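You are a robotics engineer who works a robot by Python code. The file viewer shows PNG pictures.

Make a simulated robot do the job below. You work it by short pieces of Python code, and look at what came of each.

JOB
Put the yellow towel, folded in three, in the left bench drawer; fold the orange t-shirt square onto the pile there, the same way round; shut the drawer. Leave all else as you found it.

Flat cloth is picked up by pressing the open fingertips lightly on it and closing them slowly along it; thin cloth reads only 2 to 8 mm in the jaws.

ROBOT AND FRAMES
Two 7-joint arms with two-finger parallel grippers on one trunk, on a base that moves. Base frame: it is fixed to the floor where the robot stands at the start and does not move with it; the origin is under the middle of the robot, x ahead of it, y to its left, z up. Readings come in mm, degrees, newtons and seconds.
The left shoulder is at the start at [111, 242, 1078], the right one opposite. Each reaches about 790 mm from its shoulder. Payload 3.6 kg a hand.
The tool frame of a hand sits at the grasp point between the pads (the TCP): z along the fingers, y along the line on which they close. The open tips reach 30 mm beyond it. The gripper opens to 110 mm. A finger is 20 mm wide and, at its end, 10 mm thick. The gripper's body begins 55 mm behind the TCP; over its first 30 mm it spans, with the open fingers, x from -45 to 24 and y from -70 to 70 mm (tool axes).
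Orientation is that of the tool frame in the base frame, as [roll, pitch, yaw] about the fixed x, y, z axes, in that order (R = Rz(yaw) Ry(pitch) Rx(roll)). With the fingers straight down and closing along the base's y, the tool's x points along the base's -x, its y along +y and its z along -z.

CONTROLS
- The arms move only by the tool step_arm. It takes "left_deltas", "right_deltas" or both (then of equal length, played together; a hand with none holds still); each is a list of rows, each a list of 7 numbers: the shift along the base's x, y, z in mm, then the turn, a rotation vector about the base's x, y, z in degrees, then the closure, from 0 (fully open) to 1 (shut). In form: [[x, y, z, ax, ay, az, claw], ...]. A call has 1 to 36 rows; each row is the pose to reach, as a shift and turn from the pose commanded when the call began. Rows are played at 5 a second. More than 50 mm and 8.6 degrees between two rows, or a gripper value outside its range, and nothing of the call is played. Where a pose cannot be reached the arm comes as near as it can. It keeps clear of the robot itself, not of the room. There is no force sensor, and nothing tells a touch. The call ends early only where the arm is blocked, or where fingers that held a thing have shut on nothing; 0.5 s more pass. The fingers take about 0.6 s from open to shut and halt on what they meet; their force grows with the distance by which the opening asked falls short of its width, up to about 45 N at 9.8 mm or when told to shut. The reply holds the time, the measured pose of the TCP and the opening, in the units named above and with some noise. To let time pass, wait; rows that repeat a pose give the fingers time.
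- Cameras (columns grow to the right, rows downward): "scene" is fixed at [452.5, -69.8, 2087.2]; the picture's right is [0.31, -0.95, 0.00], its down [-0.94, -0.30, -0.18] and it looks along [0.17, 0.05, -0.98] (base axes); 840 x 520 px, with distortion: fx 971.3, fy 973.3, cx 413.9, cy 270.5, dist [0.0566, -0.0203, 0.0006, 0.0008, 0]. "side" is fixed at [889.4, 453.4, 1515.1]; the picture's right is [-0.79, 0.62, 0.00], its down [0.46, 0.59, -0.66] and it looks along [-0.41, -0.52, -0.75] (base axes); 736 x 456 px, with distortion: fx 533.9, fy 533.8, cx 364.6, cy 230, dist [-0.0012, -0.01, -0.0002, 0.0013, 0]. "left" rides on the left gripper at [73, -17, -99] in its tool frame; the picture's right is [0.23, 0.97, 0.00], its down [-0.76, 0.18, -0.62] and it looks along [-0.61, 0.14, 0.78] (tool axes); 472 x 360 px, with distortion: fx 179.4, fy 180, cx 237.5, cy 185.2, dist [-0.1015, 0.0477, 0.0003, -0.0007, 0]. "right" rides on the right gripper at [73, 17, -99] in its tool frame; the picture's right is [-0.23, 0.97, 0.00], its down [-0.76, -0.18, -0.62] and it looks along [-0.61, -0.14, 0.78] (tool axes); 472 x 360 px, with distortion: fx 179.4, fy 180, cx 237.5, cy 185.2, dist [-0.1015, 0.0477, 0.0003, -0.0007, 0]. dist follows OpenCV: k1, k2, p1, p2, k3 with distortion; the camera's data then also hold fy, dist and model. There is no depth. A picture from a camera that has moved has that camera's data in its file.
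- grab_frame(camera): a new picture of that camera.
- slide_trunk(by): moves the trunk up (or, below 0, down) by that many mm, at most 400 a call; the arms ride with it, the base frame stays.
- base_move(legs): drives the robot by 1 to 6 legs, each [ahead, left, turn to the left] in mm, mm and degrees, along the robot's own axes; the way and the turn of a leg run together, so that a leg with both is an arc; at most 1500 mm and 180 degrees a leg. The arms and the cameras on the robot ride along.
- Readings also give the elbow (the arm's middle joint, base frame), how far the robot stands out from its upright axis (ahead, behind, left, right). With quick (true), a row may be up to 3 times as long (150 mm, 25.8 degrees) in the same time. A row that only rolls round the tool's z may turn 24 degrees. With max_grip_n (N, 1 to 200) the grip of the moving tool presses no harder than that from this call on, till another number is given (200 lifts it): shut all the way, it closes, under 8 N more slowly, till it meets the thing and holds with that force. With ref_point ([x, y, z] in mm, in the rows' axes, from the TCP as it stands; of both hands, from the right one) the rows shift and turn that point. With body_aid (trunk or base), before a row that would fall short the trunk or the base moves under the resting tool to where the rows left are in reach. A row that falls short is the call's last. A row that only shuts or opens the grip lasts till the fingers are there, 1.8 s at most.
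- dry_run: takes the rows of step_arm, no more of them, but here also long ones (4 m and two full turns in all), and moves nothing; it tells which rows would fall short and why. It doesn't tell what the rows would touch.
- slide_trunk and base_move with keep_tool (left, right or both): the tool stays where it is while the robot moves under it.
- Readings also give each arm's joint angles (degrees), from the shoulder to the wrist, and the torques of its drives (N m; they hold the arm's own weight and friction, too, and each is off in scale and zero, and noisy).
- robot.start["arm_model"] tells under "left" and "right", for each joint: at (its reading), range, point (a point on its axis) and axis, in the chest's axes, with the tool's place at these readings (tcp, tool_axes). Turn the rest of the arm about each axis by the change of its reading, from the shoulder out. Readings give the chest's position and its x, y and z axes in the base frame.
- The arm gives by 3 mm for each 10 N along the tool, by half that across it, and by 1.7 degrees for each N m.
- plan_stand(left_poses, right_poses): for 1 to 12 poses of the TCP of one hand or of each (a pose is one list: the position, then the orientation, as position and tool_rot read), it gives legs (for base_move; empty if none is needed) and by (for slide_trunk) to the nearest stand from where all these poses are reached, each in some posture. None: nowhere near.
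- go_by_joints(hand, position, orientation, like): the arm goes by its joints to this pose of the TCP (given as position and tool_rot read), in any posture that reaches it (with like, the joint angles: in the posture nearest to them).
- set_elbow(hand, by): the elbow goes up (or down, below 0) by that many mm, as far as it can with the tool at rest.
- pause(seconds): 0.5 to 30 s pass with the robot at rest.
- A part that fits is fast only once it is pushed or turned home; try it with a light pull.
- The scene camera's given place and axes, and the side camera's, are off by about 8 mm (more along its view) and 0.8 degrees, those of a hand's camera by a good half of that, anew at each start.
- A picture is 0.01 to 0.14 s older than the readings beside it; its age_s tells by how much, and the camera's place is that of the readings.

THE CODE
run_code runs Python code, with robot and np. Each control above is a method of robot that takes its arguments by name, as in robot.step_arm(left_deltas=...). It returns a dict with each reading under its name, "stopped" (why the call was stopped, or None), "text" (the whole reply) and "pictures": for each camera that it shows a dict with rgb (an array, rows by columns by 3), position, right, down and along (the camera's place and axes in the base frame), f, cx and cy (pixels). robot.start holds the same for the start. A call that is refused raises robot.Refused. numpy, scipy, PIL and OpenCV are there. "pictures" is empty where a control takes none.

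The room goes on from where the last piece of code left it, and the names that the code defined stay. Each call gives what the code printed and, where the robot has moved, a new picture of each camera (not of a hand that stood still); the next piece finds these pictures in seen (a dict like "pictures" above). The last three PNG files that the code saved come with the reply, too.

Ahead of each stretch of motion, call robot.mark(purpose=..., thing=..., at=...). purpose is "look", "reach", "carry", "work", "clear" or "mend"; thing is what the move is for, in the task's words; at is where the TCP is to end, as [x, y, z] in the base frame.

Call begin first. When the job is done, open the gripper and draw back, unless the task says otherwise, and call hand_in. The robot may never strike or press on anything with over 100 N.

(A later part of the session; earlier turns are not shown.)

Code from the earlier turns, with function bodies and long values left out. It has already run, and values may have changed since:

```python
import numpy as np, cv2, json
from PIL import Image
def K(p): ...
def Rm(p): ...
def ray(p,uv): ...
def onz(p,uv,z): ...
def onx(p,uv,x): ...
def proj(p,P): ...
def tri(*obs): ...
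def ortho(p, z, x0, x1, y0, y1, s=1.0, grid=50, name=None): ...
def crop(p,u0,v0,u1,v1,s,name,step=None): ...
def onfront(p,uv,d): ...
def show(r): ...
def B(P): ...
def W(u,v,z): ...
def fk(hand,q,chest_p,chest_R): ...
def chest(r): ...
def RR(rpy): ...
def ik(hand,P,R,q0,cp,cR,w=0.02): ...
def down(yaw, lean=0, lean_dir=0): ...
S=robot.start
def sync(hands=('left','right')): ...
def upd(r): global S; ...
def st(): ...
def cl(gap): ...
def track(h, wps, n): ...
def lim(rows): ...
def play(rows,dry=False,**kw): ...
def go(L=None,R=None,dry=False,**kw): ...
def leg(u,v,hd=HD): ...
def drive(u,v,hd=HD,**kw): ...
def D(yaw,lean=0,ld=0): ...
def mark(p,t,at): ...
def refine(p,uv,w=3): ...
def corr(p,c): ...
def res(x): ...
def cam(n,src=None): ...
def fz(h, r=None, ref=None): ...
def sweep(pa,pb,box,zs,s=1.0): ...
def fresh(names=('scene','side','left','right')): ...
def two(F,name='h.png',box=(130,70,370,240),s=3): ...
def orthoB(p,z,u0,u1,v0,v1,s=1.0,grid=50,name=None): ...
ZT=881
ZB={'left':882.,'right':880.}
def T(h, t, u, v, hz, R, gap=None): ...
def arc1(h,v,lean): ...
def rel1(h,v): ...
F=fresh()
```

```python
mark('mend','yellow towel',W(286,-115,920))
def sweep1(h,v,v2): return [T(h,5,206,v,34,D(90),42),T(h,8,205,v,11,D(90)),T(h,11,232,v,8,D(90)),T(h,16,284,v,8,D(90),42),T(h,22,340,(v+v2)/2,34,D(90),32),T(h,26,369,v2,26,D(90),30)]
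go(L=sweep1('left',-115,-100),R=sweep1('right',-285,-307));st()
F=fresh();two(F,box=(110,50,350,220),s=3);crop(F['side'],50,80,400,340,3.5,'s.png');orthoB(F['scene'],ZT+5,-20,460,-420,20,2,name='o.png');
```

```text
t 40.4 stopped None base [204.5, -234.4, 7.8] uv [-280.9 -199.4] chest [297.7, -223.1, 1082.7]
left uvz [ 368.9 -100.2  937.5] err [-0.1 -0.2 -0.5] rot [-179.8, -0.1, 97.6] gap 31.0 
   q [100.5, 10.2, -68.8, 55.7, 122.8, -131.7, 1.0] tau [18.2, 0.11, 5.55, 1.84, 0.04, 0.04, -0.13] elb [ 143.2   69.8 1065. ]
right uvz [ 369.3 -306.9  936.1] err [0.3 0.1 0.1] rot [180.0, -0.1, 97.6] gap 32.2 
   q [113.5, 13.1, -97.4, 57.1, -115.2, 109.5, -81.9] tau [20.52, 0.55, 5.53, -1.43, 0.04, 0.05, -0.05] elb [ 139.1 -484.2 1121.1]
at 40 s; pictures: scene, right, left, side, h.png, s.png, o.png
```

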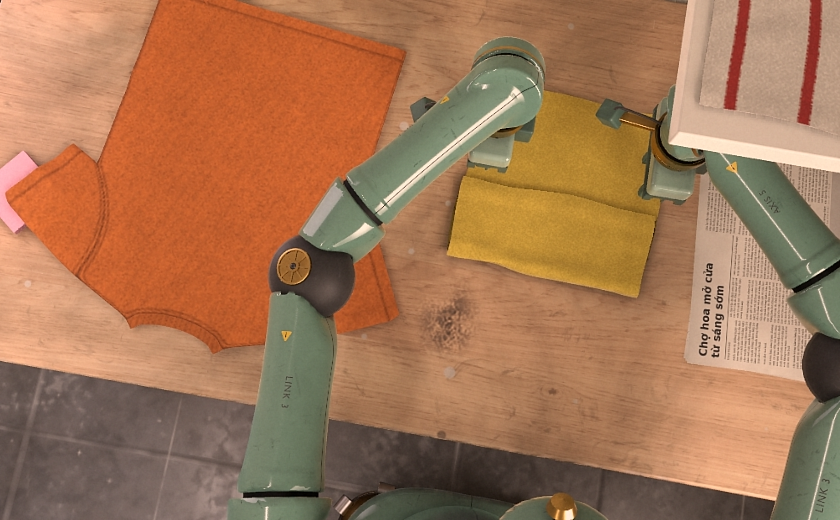

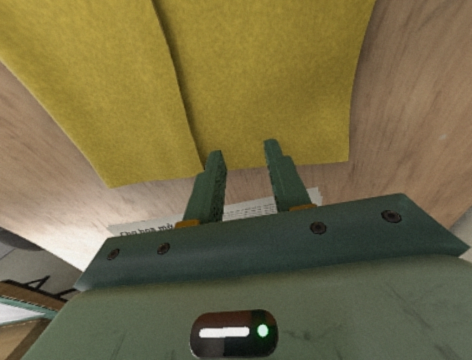

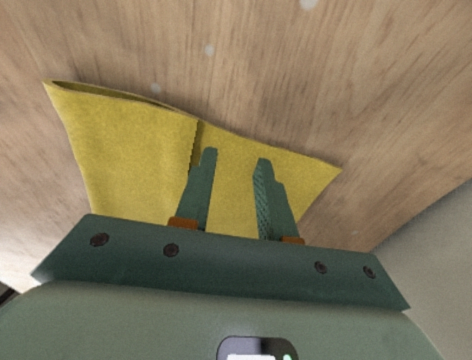

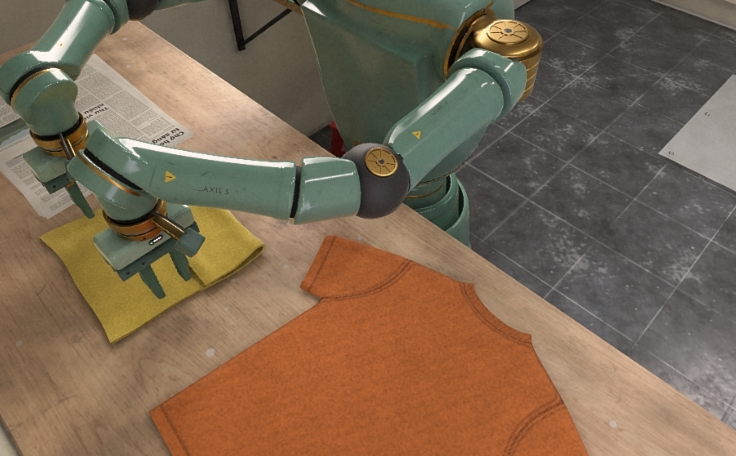

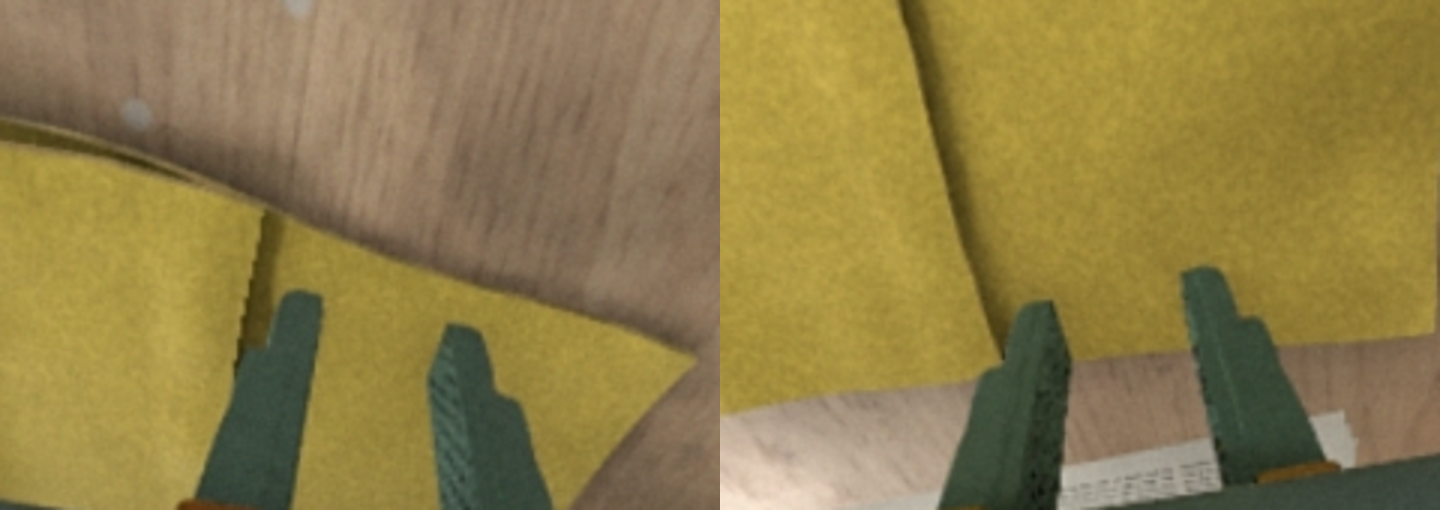

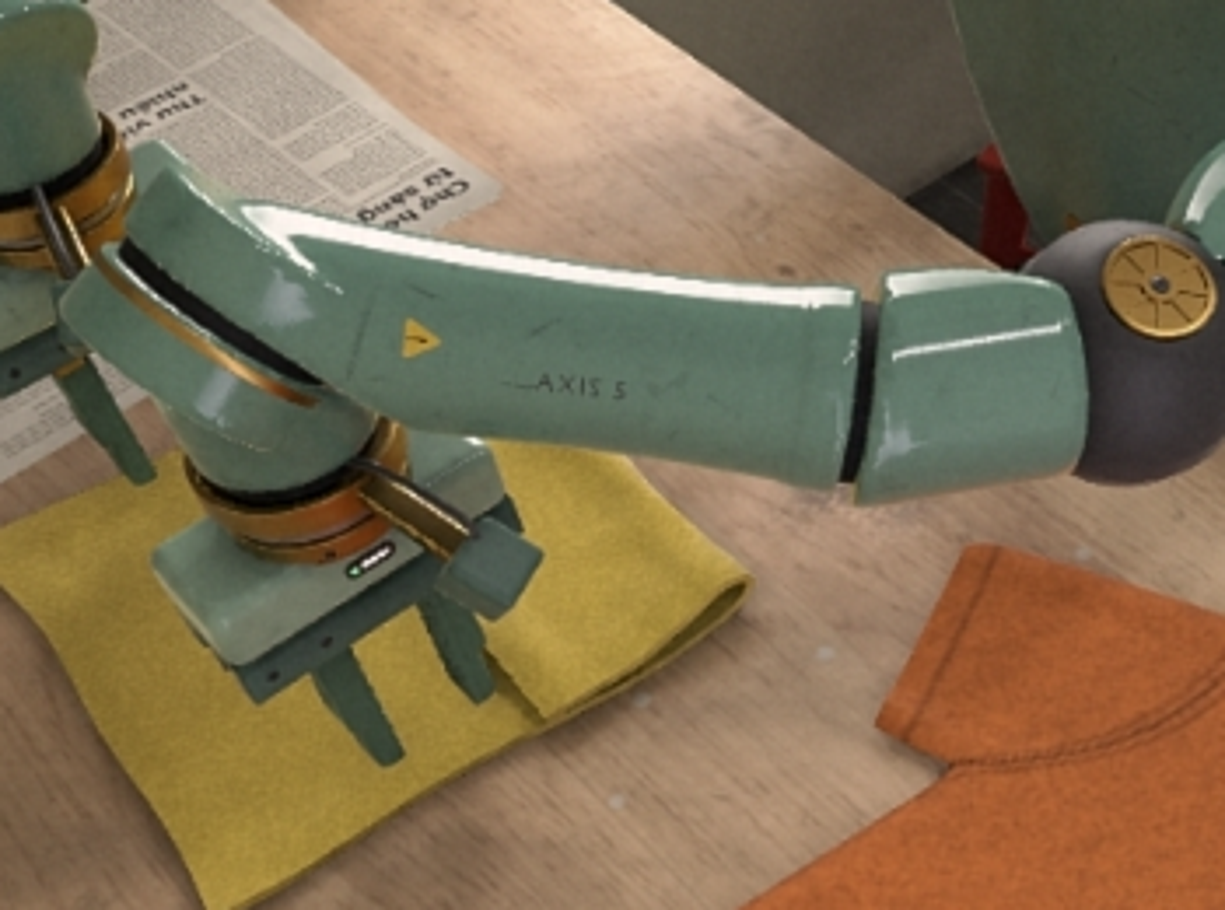

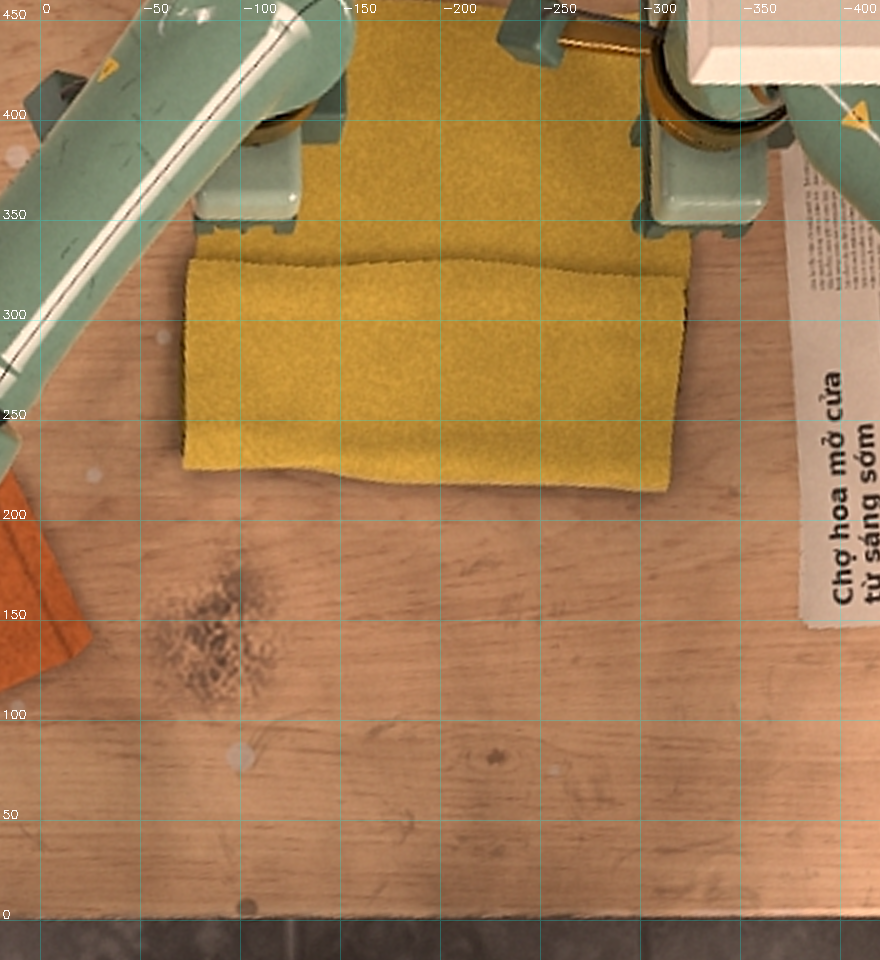

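```python
print(B(onz(F['left'],[(341,169)],ZT+3)),B(onz(F['right'],[(349,161),(374,5)],ZT+3)))
mark('mend','yellow towel',W(197,-100,913))
def drag(h,v,du): return [T(h,4,369,v,1.5,D(90),30),T(h,5,369,v,1.5,D(90),30),T(h,15,369-du,v,1.5,D(90),30),T(h,19,375-du,v,22,D(90),30),T(h,24,436-du,v,22,D(90),30)]
go(L=drag('left',-100,175),R=drag('right',-307,167));st()
F=fresh();two(F,box=(110,50,350,220),s=3);orthoB(F['scene'],ZT+5,-20,460,-420,20,2,name='o.png');
```

```text
[[474.1 -94.9 884. ]] [[ 465.9 -346.6  884. ]
 [ 463.4 -237.6  884. ]]
t 45.6 stopped None base [204.5, -234.4, 7.8] uv [-280.9 -199.4] chest [297.0, -223.3, 1084.1]
left uvz [260.7 -99.6 934.1] err [-0.3  0.4  0.1] rot [180.0, -0.1, 97.7] gap 31.0 
   q [99.8, 25.1, -75.1, 93.4, 132.9, -129.5, 24.2] tau [15.85, 0.08, 7.61, 0.76, 0.03, 0.05, -0.07] elb [ 124.4  148.  1062.1]
right uvz [ 268.6 -307.2  932. ] err [-0.4 -0.2  0. ] rot [-179.9, 0.2, 97.6] gap 29.1 
   q [113.3, 26.6, -94.1, 91.9, -117.5, 109.1, -60.2] tau [16.92, 1.04, 6.93, -0.87, -0.11, -0.13, -0.05] elb [ 120.3 -555.4 1121.1]
at 46 s; pictures: scene, right, left, side, h.png, o.png
```

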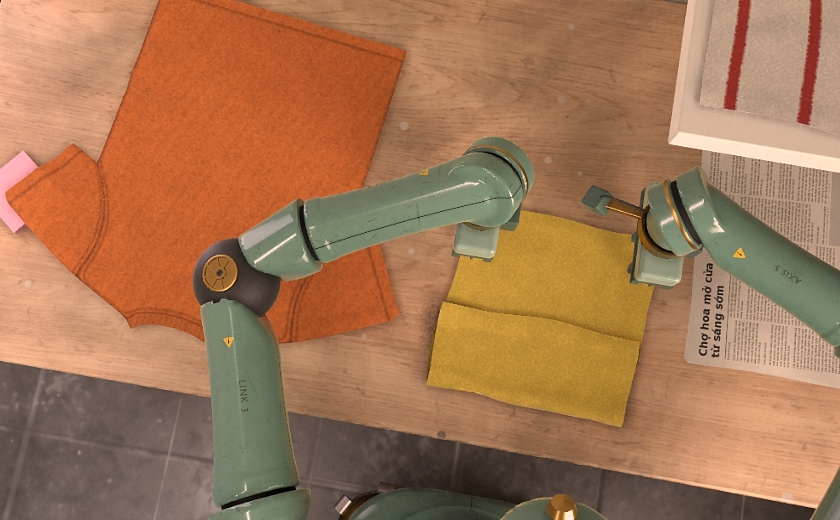

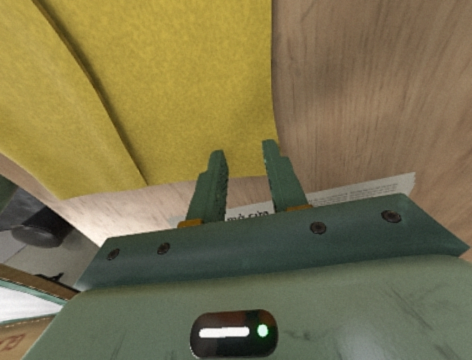

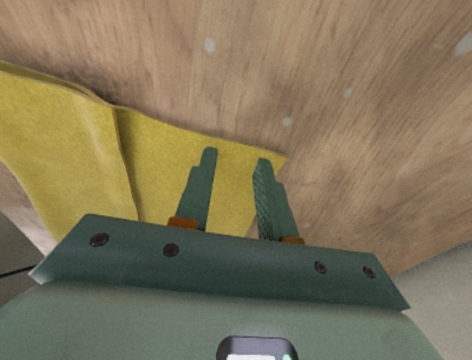

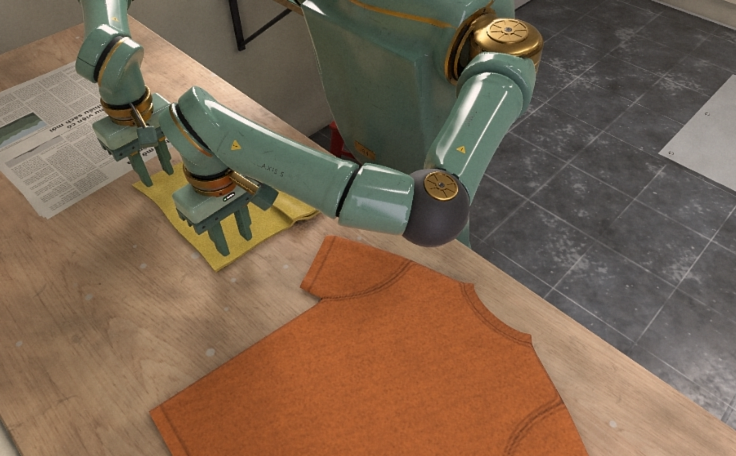

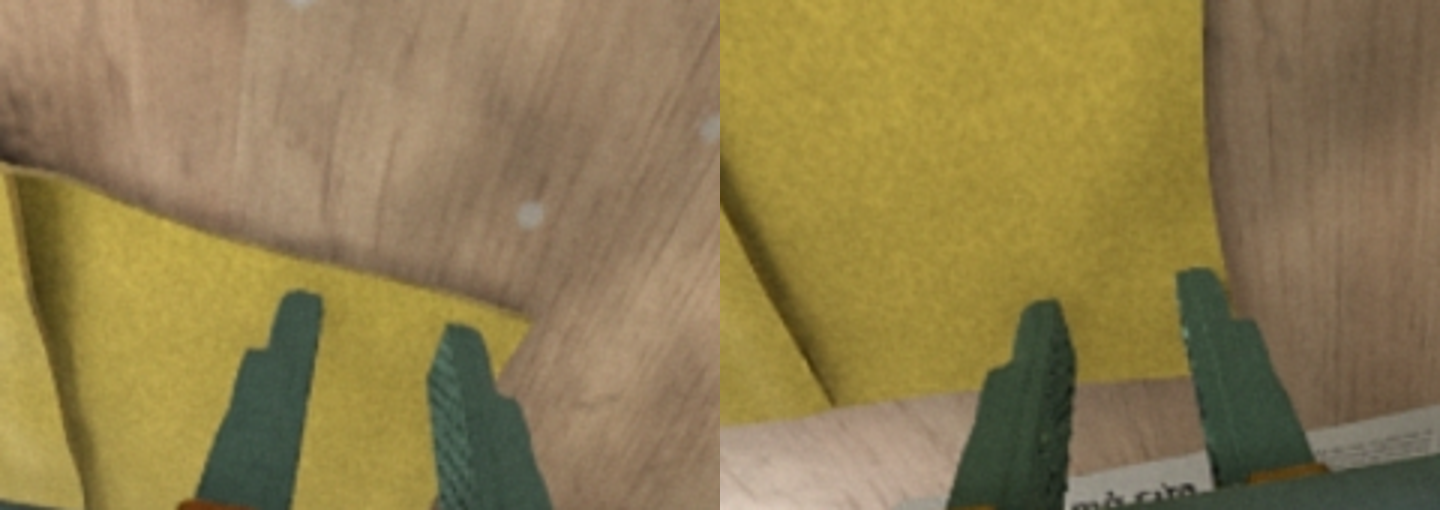

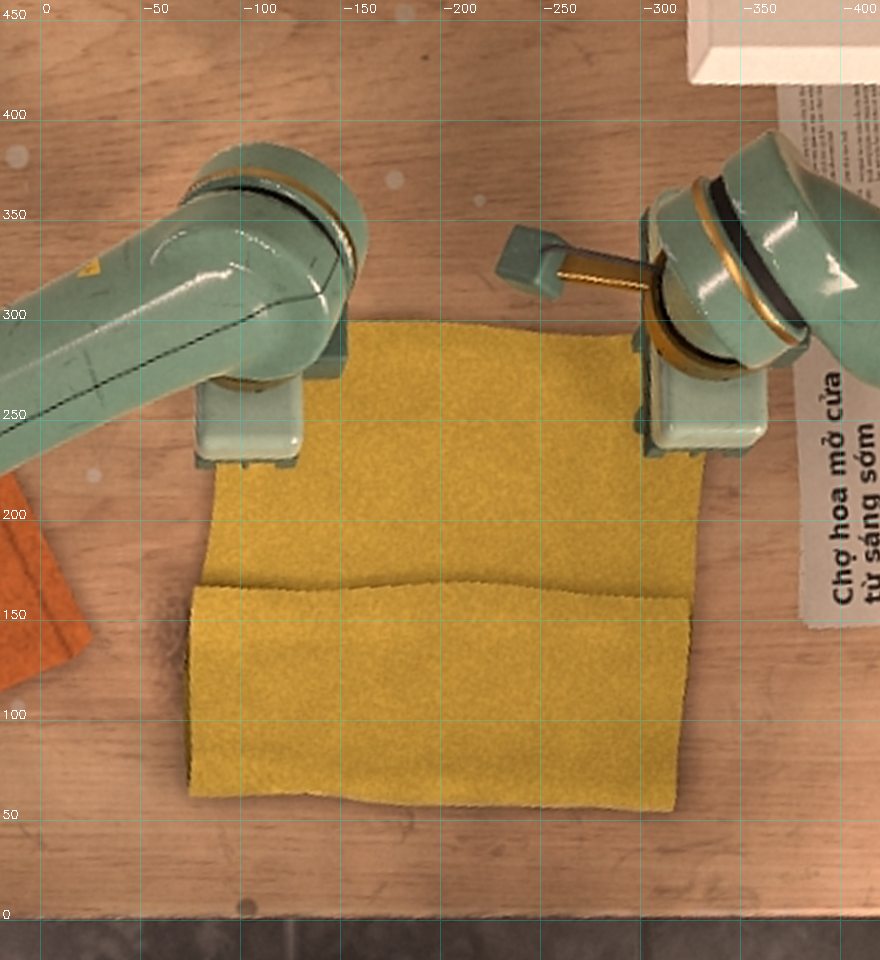

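```python
def mask(p,col):
    hsv=cv2.cvtColor(np.ascontiguousarray(p['rgb']),cv2.COLOR_RGB2HSV).astype(int)
    H,Sa,Va=hsv[...,0],hsv[...,1],hsv[...,2]
    if col=='y': m=(H>=19)&(H<=34)&(Sa>125)
    else: m=(H>=3)&(H<=16)&(Sa>165)
    return cv2.morphologyEx(m.astype(np.uint8),cv2.MORPH_OPEN,np.ones((2,2),np.uint8))
def handview(F,h,z,half=70,s=5,ctr=None):
    c=B(S[h+'_position'])[0] if ctr is None else ctr
    u0,u1,v0,v1=int(c[0]-half),int(c[0]+half),int(c[1]-half),int(c[1]+half)
    return orthoB(F[h],z,u0,u1,v0,v1,s,grid=20)
Image.fromarray(np.hstack([handview(F,h,ZB[h]+3) for h in('left','right')])).save('o.png')
```

```text
at 46 s; pictures: o.png
```

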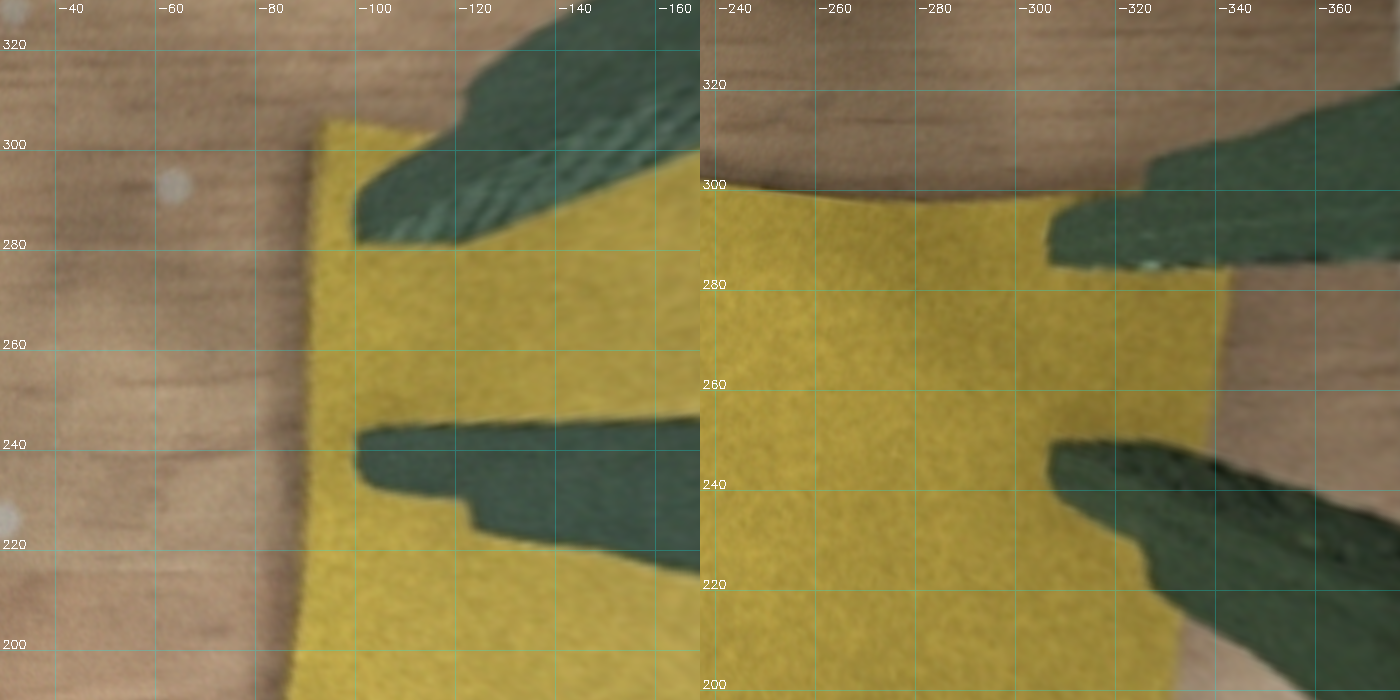

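```python
mark('reach','yellow towel',W(285,-112,913))
def pinch(h,u,v,du,g0=24,hz=1.0,t0=6):
    return [T(h,t0-3,u,v,13,D(90),g0),T(h,t0,u,v,hz,D(90),g0),T(h,t0+1,u,v,hz,D(90),g0),T(h,t0+5,u+du,v,hz,D(90),0),T(h,t0+6,u+du,v,hz,D(90),0)]
go(L=pinch('left',285.5,-112,-6,t0=7),R=pinch('right',282,-325,-6,t0=7));st()
F=fresh();two(F,box=(170,90,310,200),s=5);orthoB(F['scene'],ZT+5,-20,460,-420,20,2,name='o.png');
```

```text
t 53.4 stopped None base [204.5, -234.4, 7.8] uv [-280.9 -199.4] chest [296.8, -223.2, 1083.7]
left uvz [ 279.9 -111.2  915.5] err [0.3 0.9 2.5] rot [179.9, 0.2, 97.5] gap 8.6 
   q [96.3, 21.3, -72.9, 87.5, 128.1, -129.7, 20.7] tau [13.39, -0.01, 5.08, 0.86, 0.29, 0.02, -0.12] elb [ 129.9  129.1 1043. ]
right uvz [ 276.  -325.   912.4] err [ 0.  -0.   1.4] rot [179.7, -0.1, 97.6] gap 0.0 
   q [111.4, 29.0, -95.0, 92.0, -118.3, 106.5, -61.2] tau [15.72, 0.83, 5.88, -0.62, 0.09, 0.2, -0.04] elb [ 116.9 -568.1 1110. ]
at 53 s; pictures: scene, right, left, side, h.png, o.png
```

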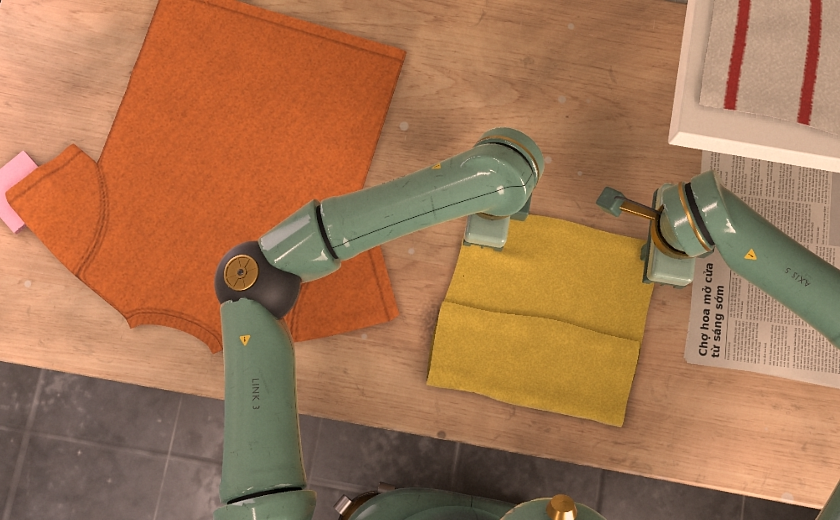

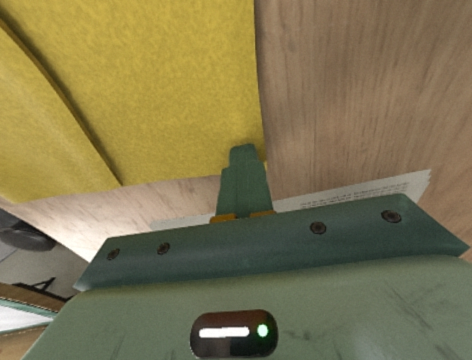

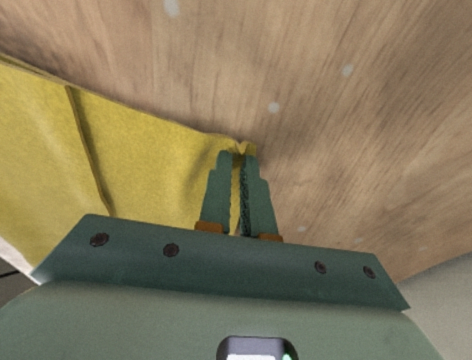

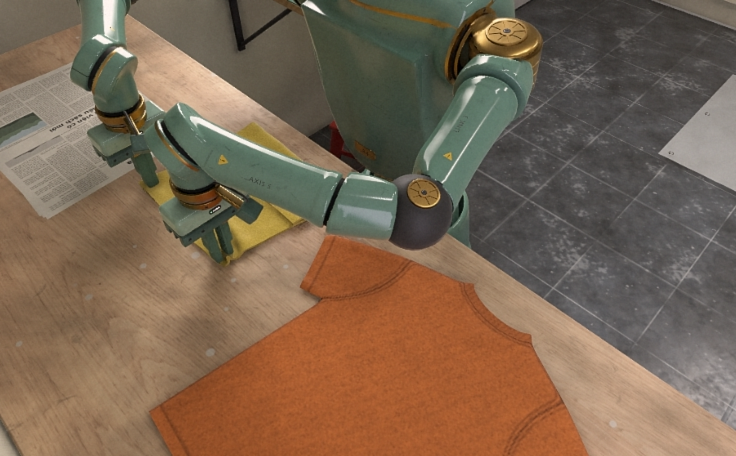

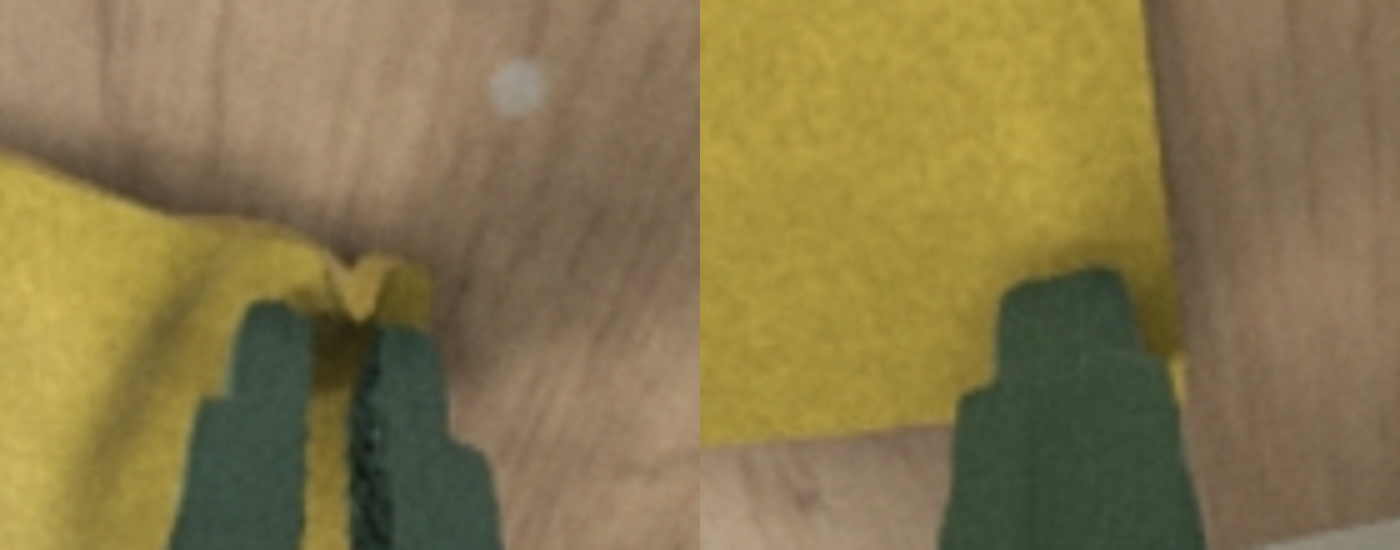

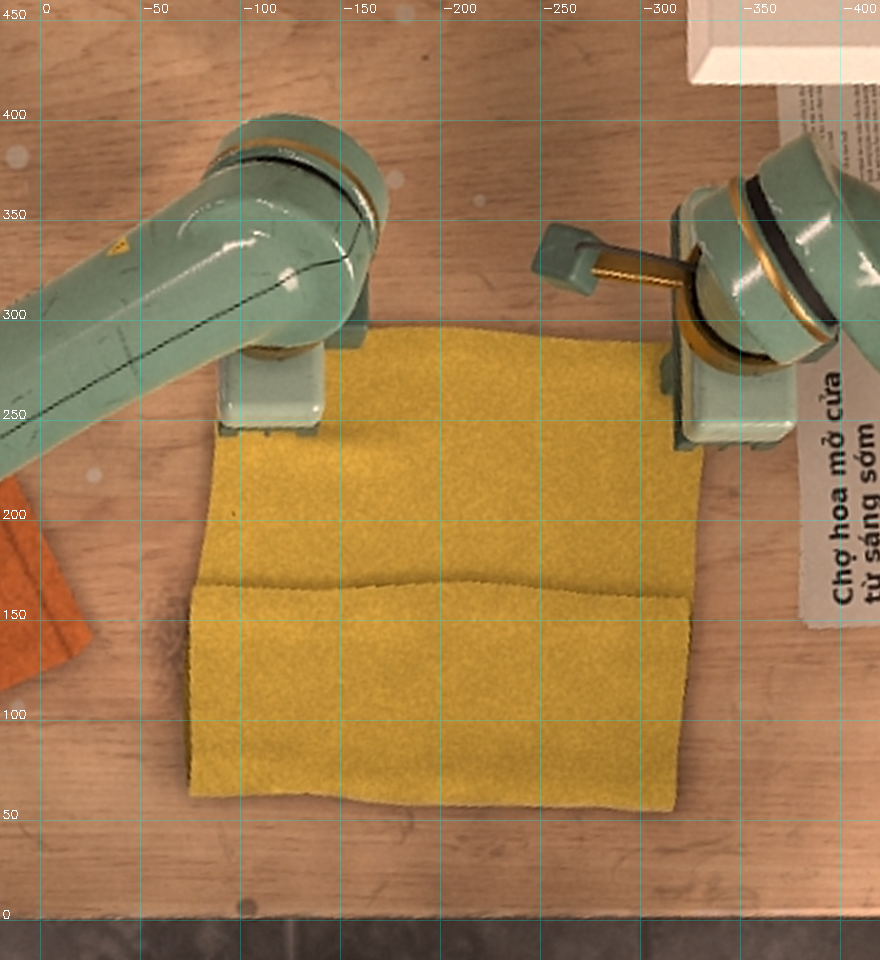

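```python
print(B(onz(F['right'],[(262,130),(266,163),(258,60)],883)))
mark('mend','yellow towel',W(271,-325,911))
h='right';u,v=271,-324
go(R=[T(h,2,275,v,12,D(90),0),T(h,5,u,v,12,D(90),33),T(h,8,u,v,-0.5,D(90),33),T(h,9,u,v,-0.5,D(90),33),T(h,16,u-5,v,-0.5,D(90),0),T(h,17,u-5,v,-0.5,D(90),0)]);st()
F=fresh();two(F,box=(170,90,310,200),s=5)
```

```text
[[ 293.5 -307.2  883. ]
 [ 292.5 -335.2  883. ]
 [ 297.8 -264.3  883. ]]
t 58.0 stopped None base [204.5, -234.4, 7.8] uv [-280.9 -199.4] chest [296.7, -223.2, 1083.7]
left uvz [ 279.9 -111.2  915.5] err [0.3 0.9 2.5] rot [179.9, 0.2, 97.5] gap 8.6 
   q [96.3, 21.3, -72.9, 87.5, 128.0, -129.7, 20.7] tau [13.35, -0.13, 5.24, 0.47, 0.32, 0.0, -0.19] elb [ 129.9  129.1 1043. ]
right uvz [ 266.1 -323.9  912.5] err [0.1 0.1 3. ] rot [180.0, -0.1, 97.8] gap 3.5 
   q [111.4, 29.8, -94.8, 94.5, -118.2, 106.6, -59.7] tau [14.55, 0.29, 5.33, -0.48, 0.15, 0.24, 0.0] elb [ 115.2 -572.  1110. ]
at 58 s; pictures: scene, right, side, h.png
```

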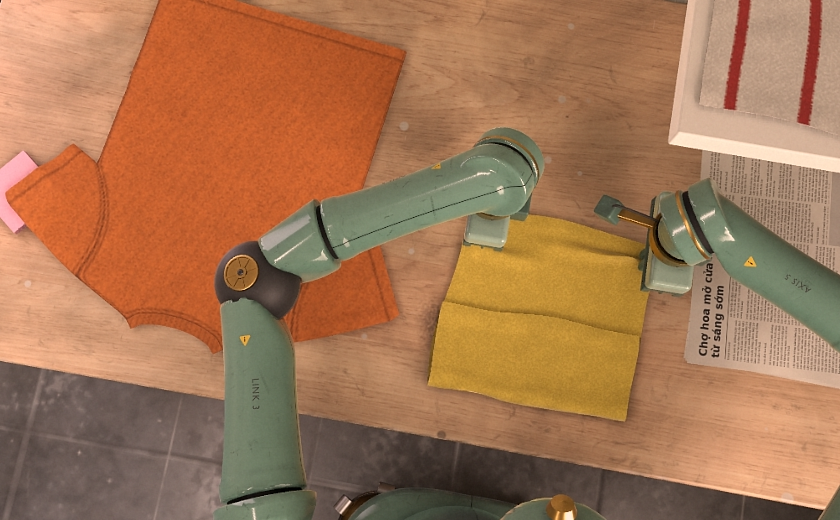

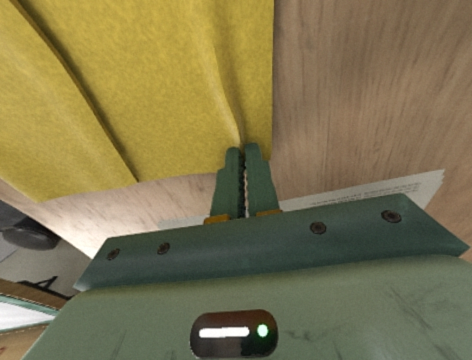

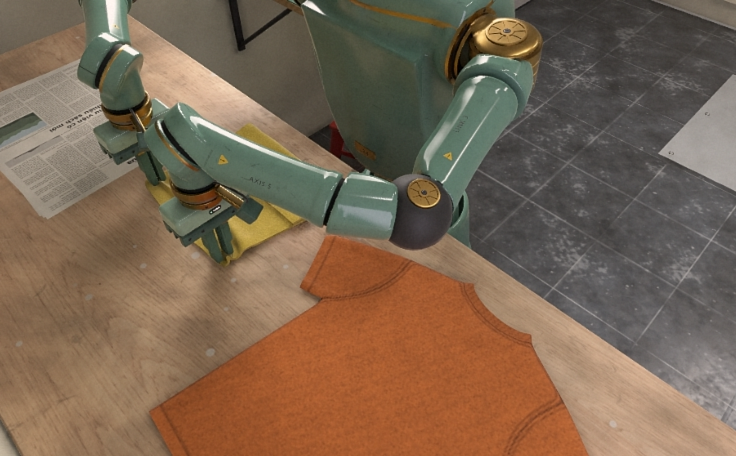

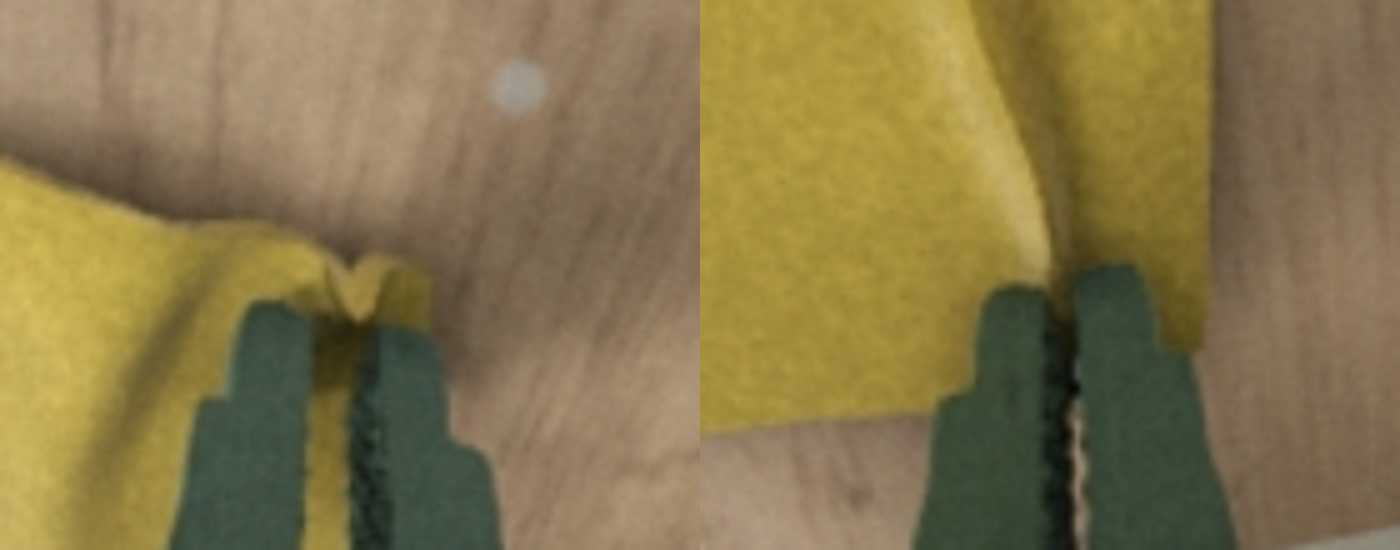

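```python
def arc2(h,u0,u1,v0,v1,H,lean):
    d=u1-u0
    return [T(h,4,u0+.10*d,v0,H*.48,D(90)),T(h,9,u0+.42*d,v0+(v1-v0)*.4,H,D(90,lean*.25,0)),T(h,14,u0+.80*d,v0+(v1-v0)*.85,H*.78,D(90,lean*.7,0)),T(h,19,u1,v1,21,D(90,lean,0))]
mark('work','yellow towel',W(90,-92,932))
for lean in(25,18,10):
    if go(L=arc2('left',280,98,-111,-92,80,lean),R=arc2('right',266,110,-324,-303,68,lean)): break
print(lean);st()
F=fresh();two(F,box=(130,70,330,220),s=3);orthoB(F['scene'],ZT+10,-20,300,-420,20,2,name='o.png');crop(F['side'],150,80,400,300,4,'s.png')
```

```text
DRY {'left': (17.1, 2.5), 'right': (14.9, 2.5)} left hand would fall short: row 17, 18, 19 (row 17: joint 4 at its end (1 is at the shoulder); short by 8.0 mm and 1.0 degrees; the last pose is in reach with the trunk moved by 100.0 mm; with body_aid the robot looks for a place from which the rows are in reach)
right hand would fall short: row 18, 19 (row 18: joint 4 at its end (1 is at the shoulder); short by 7.0 mm and 1.0 degrees; the last pose is in reach with the trunk moved by 50.0 mm; with body_aid the robot looks for a place from which the rows are in reach)
18
t 62.5 stopped None base [204.5, -234.4, 7.8] uv [-280.9 -199.4] chest [297.5, -223.1, 1082.6]
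left uvz [ 89.9 -92.5 932.1] err [ 1.2 -0.4  0.6] rot [162.1, -0.2, 97.6] gap 7.8 
   q [108.6, 32.6, -84.2, 143.7, 123.5, -122.2, 62.1] tau [10.41, -0.09, 5.74, -1.17, -0.04, -0.27, -0.24] elb [ 109.1  185.2 1099. ]
right uvz [ 100.5 -302.2  929.9] err [-0.3  0.8  0.4] rot [161.9, -0.1, 97.6] gap 3.5 
   q [114.5, 32.4, -90.6, 141.6, -135.4, 112.8, -17.9] tau [12.82, 0.16, 5.52, -1.25, -0.43, -0.07, -0.04] elb [ 107.6 -584.2 1124.1]
at 63 s; pictures: scene, right, left, side, h.png, o.png, s.png
```

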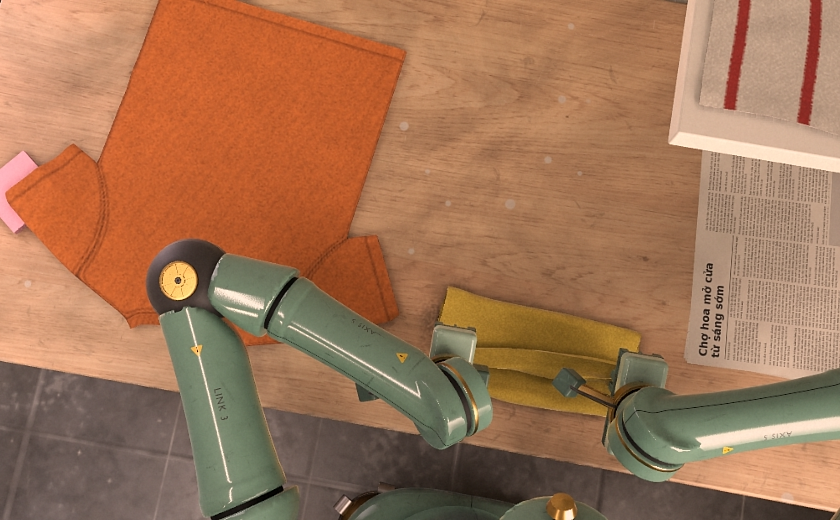

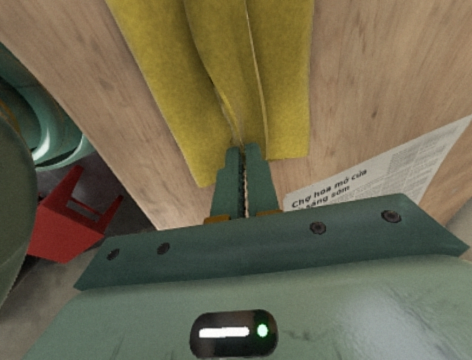

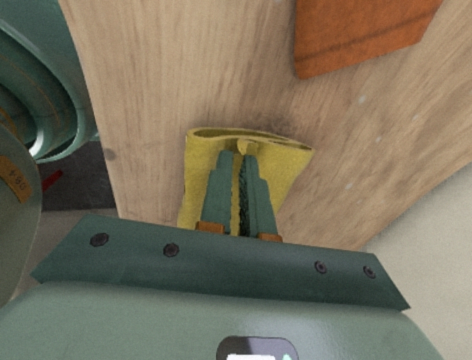

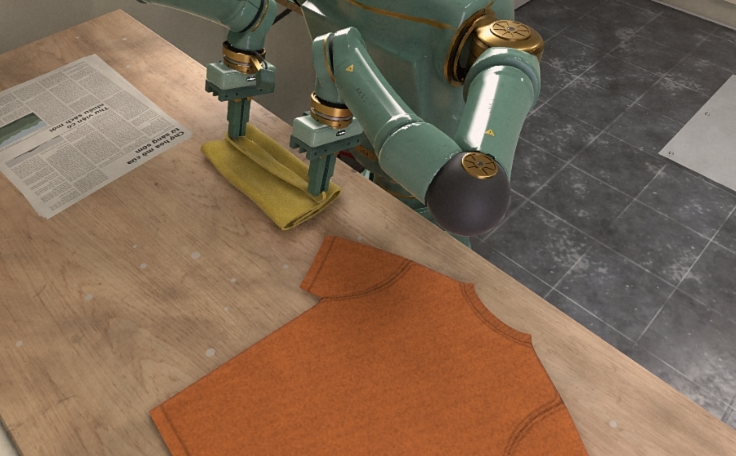

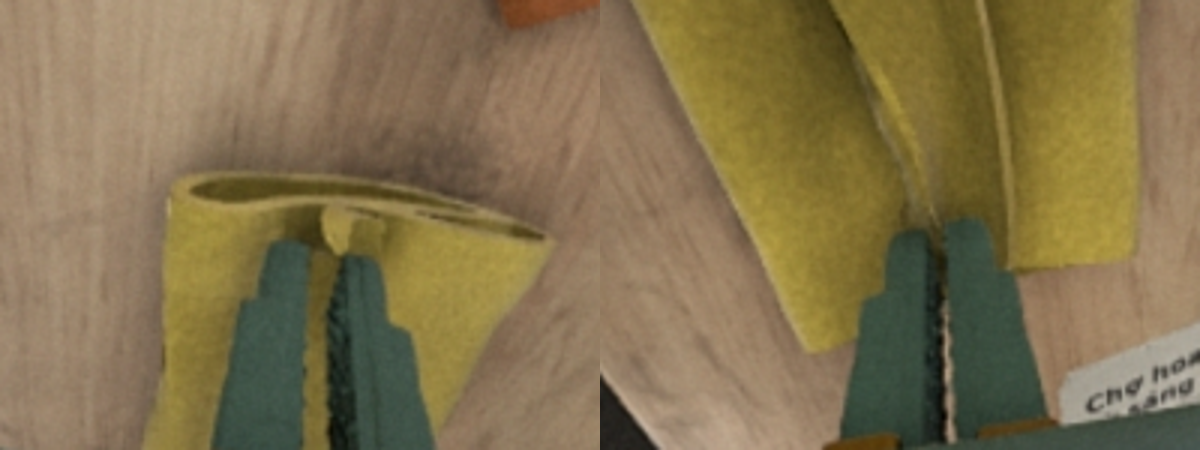

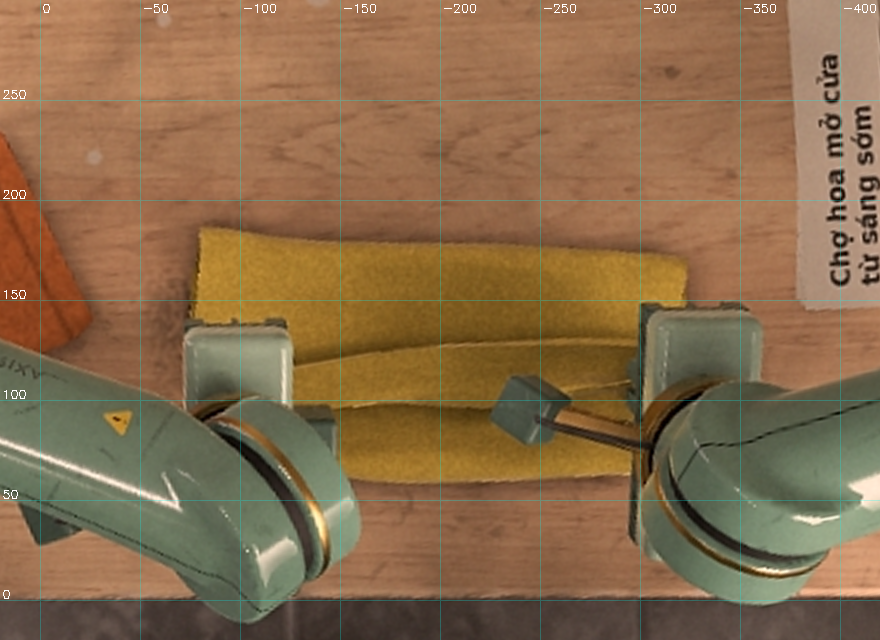

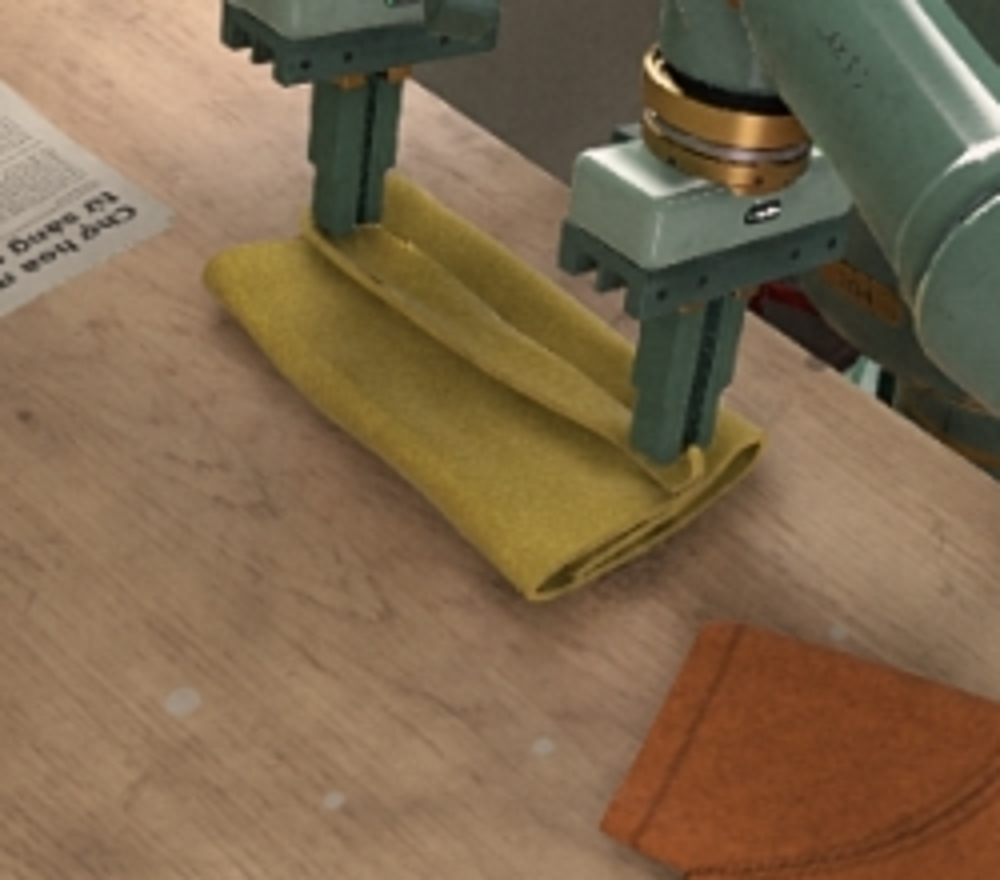

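```python
def rel2(h,u,v,ue): return [T(h,2,u-8,v,20,D(90,15,0),0 if h=='left' else 8),T(h,5,u-30,v,20,D(90,8,0),26),T(h,10,ue,v,21,D(90),30),T(h,14,ue+6,v,75,D(90),45)]
mark('clear','yellow towel',W(50,-92,987))
go(L=rel2('left',98,-92,44),R=rel2('right',110,-303,42));st()
F=fresh();two(F,box=(130,70,330,220),s=3);orthoB(F['scene'],ZT+10,-20,300,-420,20,2,name='o.png');crop(F['side'],150,80,400,300,4,'s.png')
```

```text
t 66.1 stopped None base [204.5, -234.4, 7.8] uv [-280.9 -199.4] chest [297.5, -223.2, 1083.6]
left uvz [ 49.7 -91.6 987.5] err [-0.4  0.4  0.5] rot [-179.8, 0.1, 97.3] gap 45.3 
   q [115.7, 33.7, -76.8, 137.2, 150.5, -118.2, 55.3] tau [10.48, -0.96, 5.64, -1.82, 0.12, -0.03, -0.13] elb [  99.7  190.7 1137. ]
right uvz [  47.4 -303.4  985.1] err [-0.5 -0.5  0.1] rot [-180.0, -0.2, 97.5] gap 44.6 
   q [115.1, 32.3, -76.6, 137.3, -110.0, 118.0, -22.6] tau [11.75, 0.34, 5.36, -2.19, -0.07, -0.05, -0.02] elb [ 104.6 -584.6 1134.8]
at 66 s; pictures: scene, right, left, side, h.png, o.png, s.png
```

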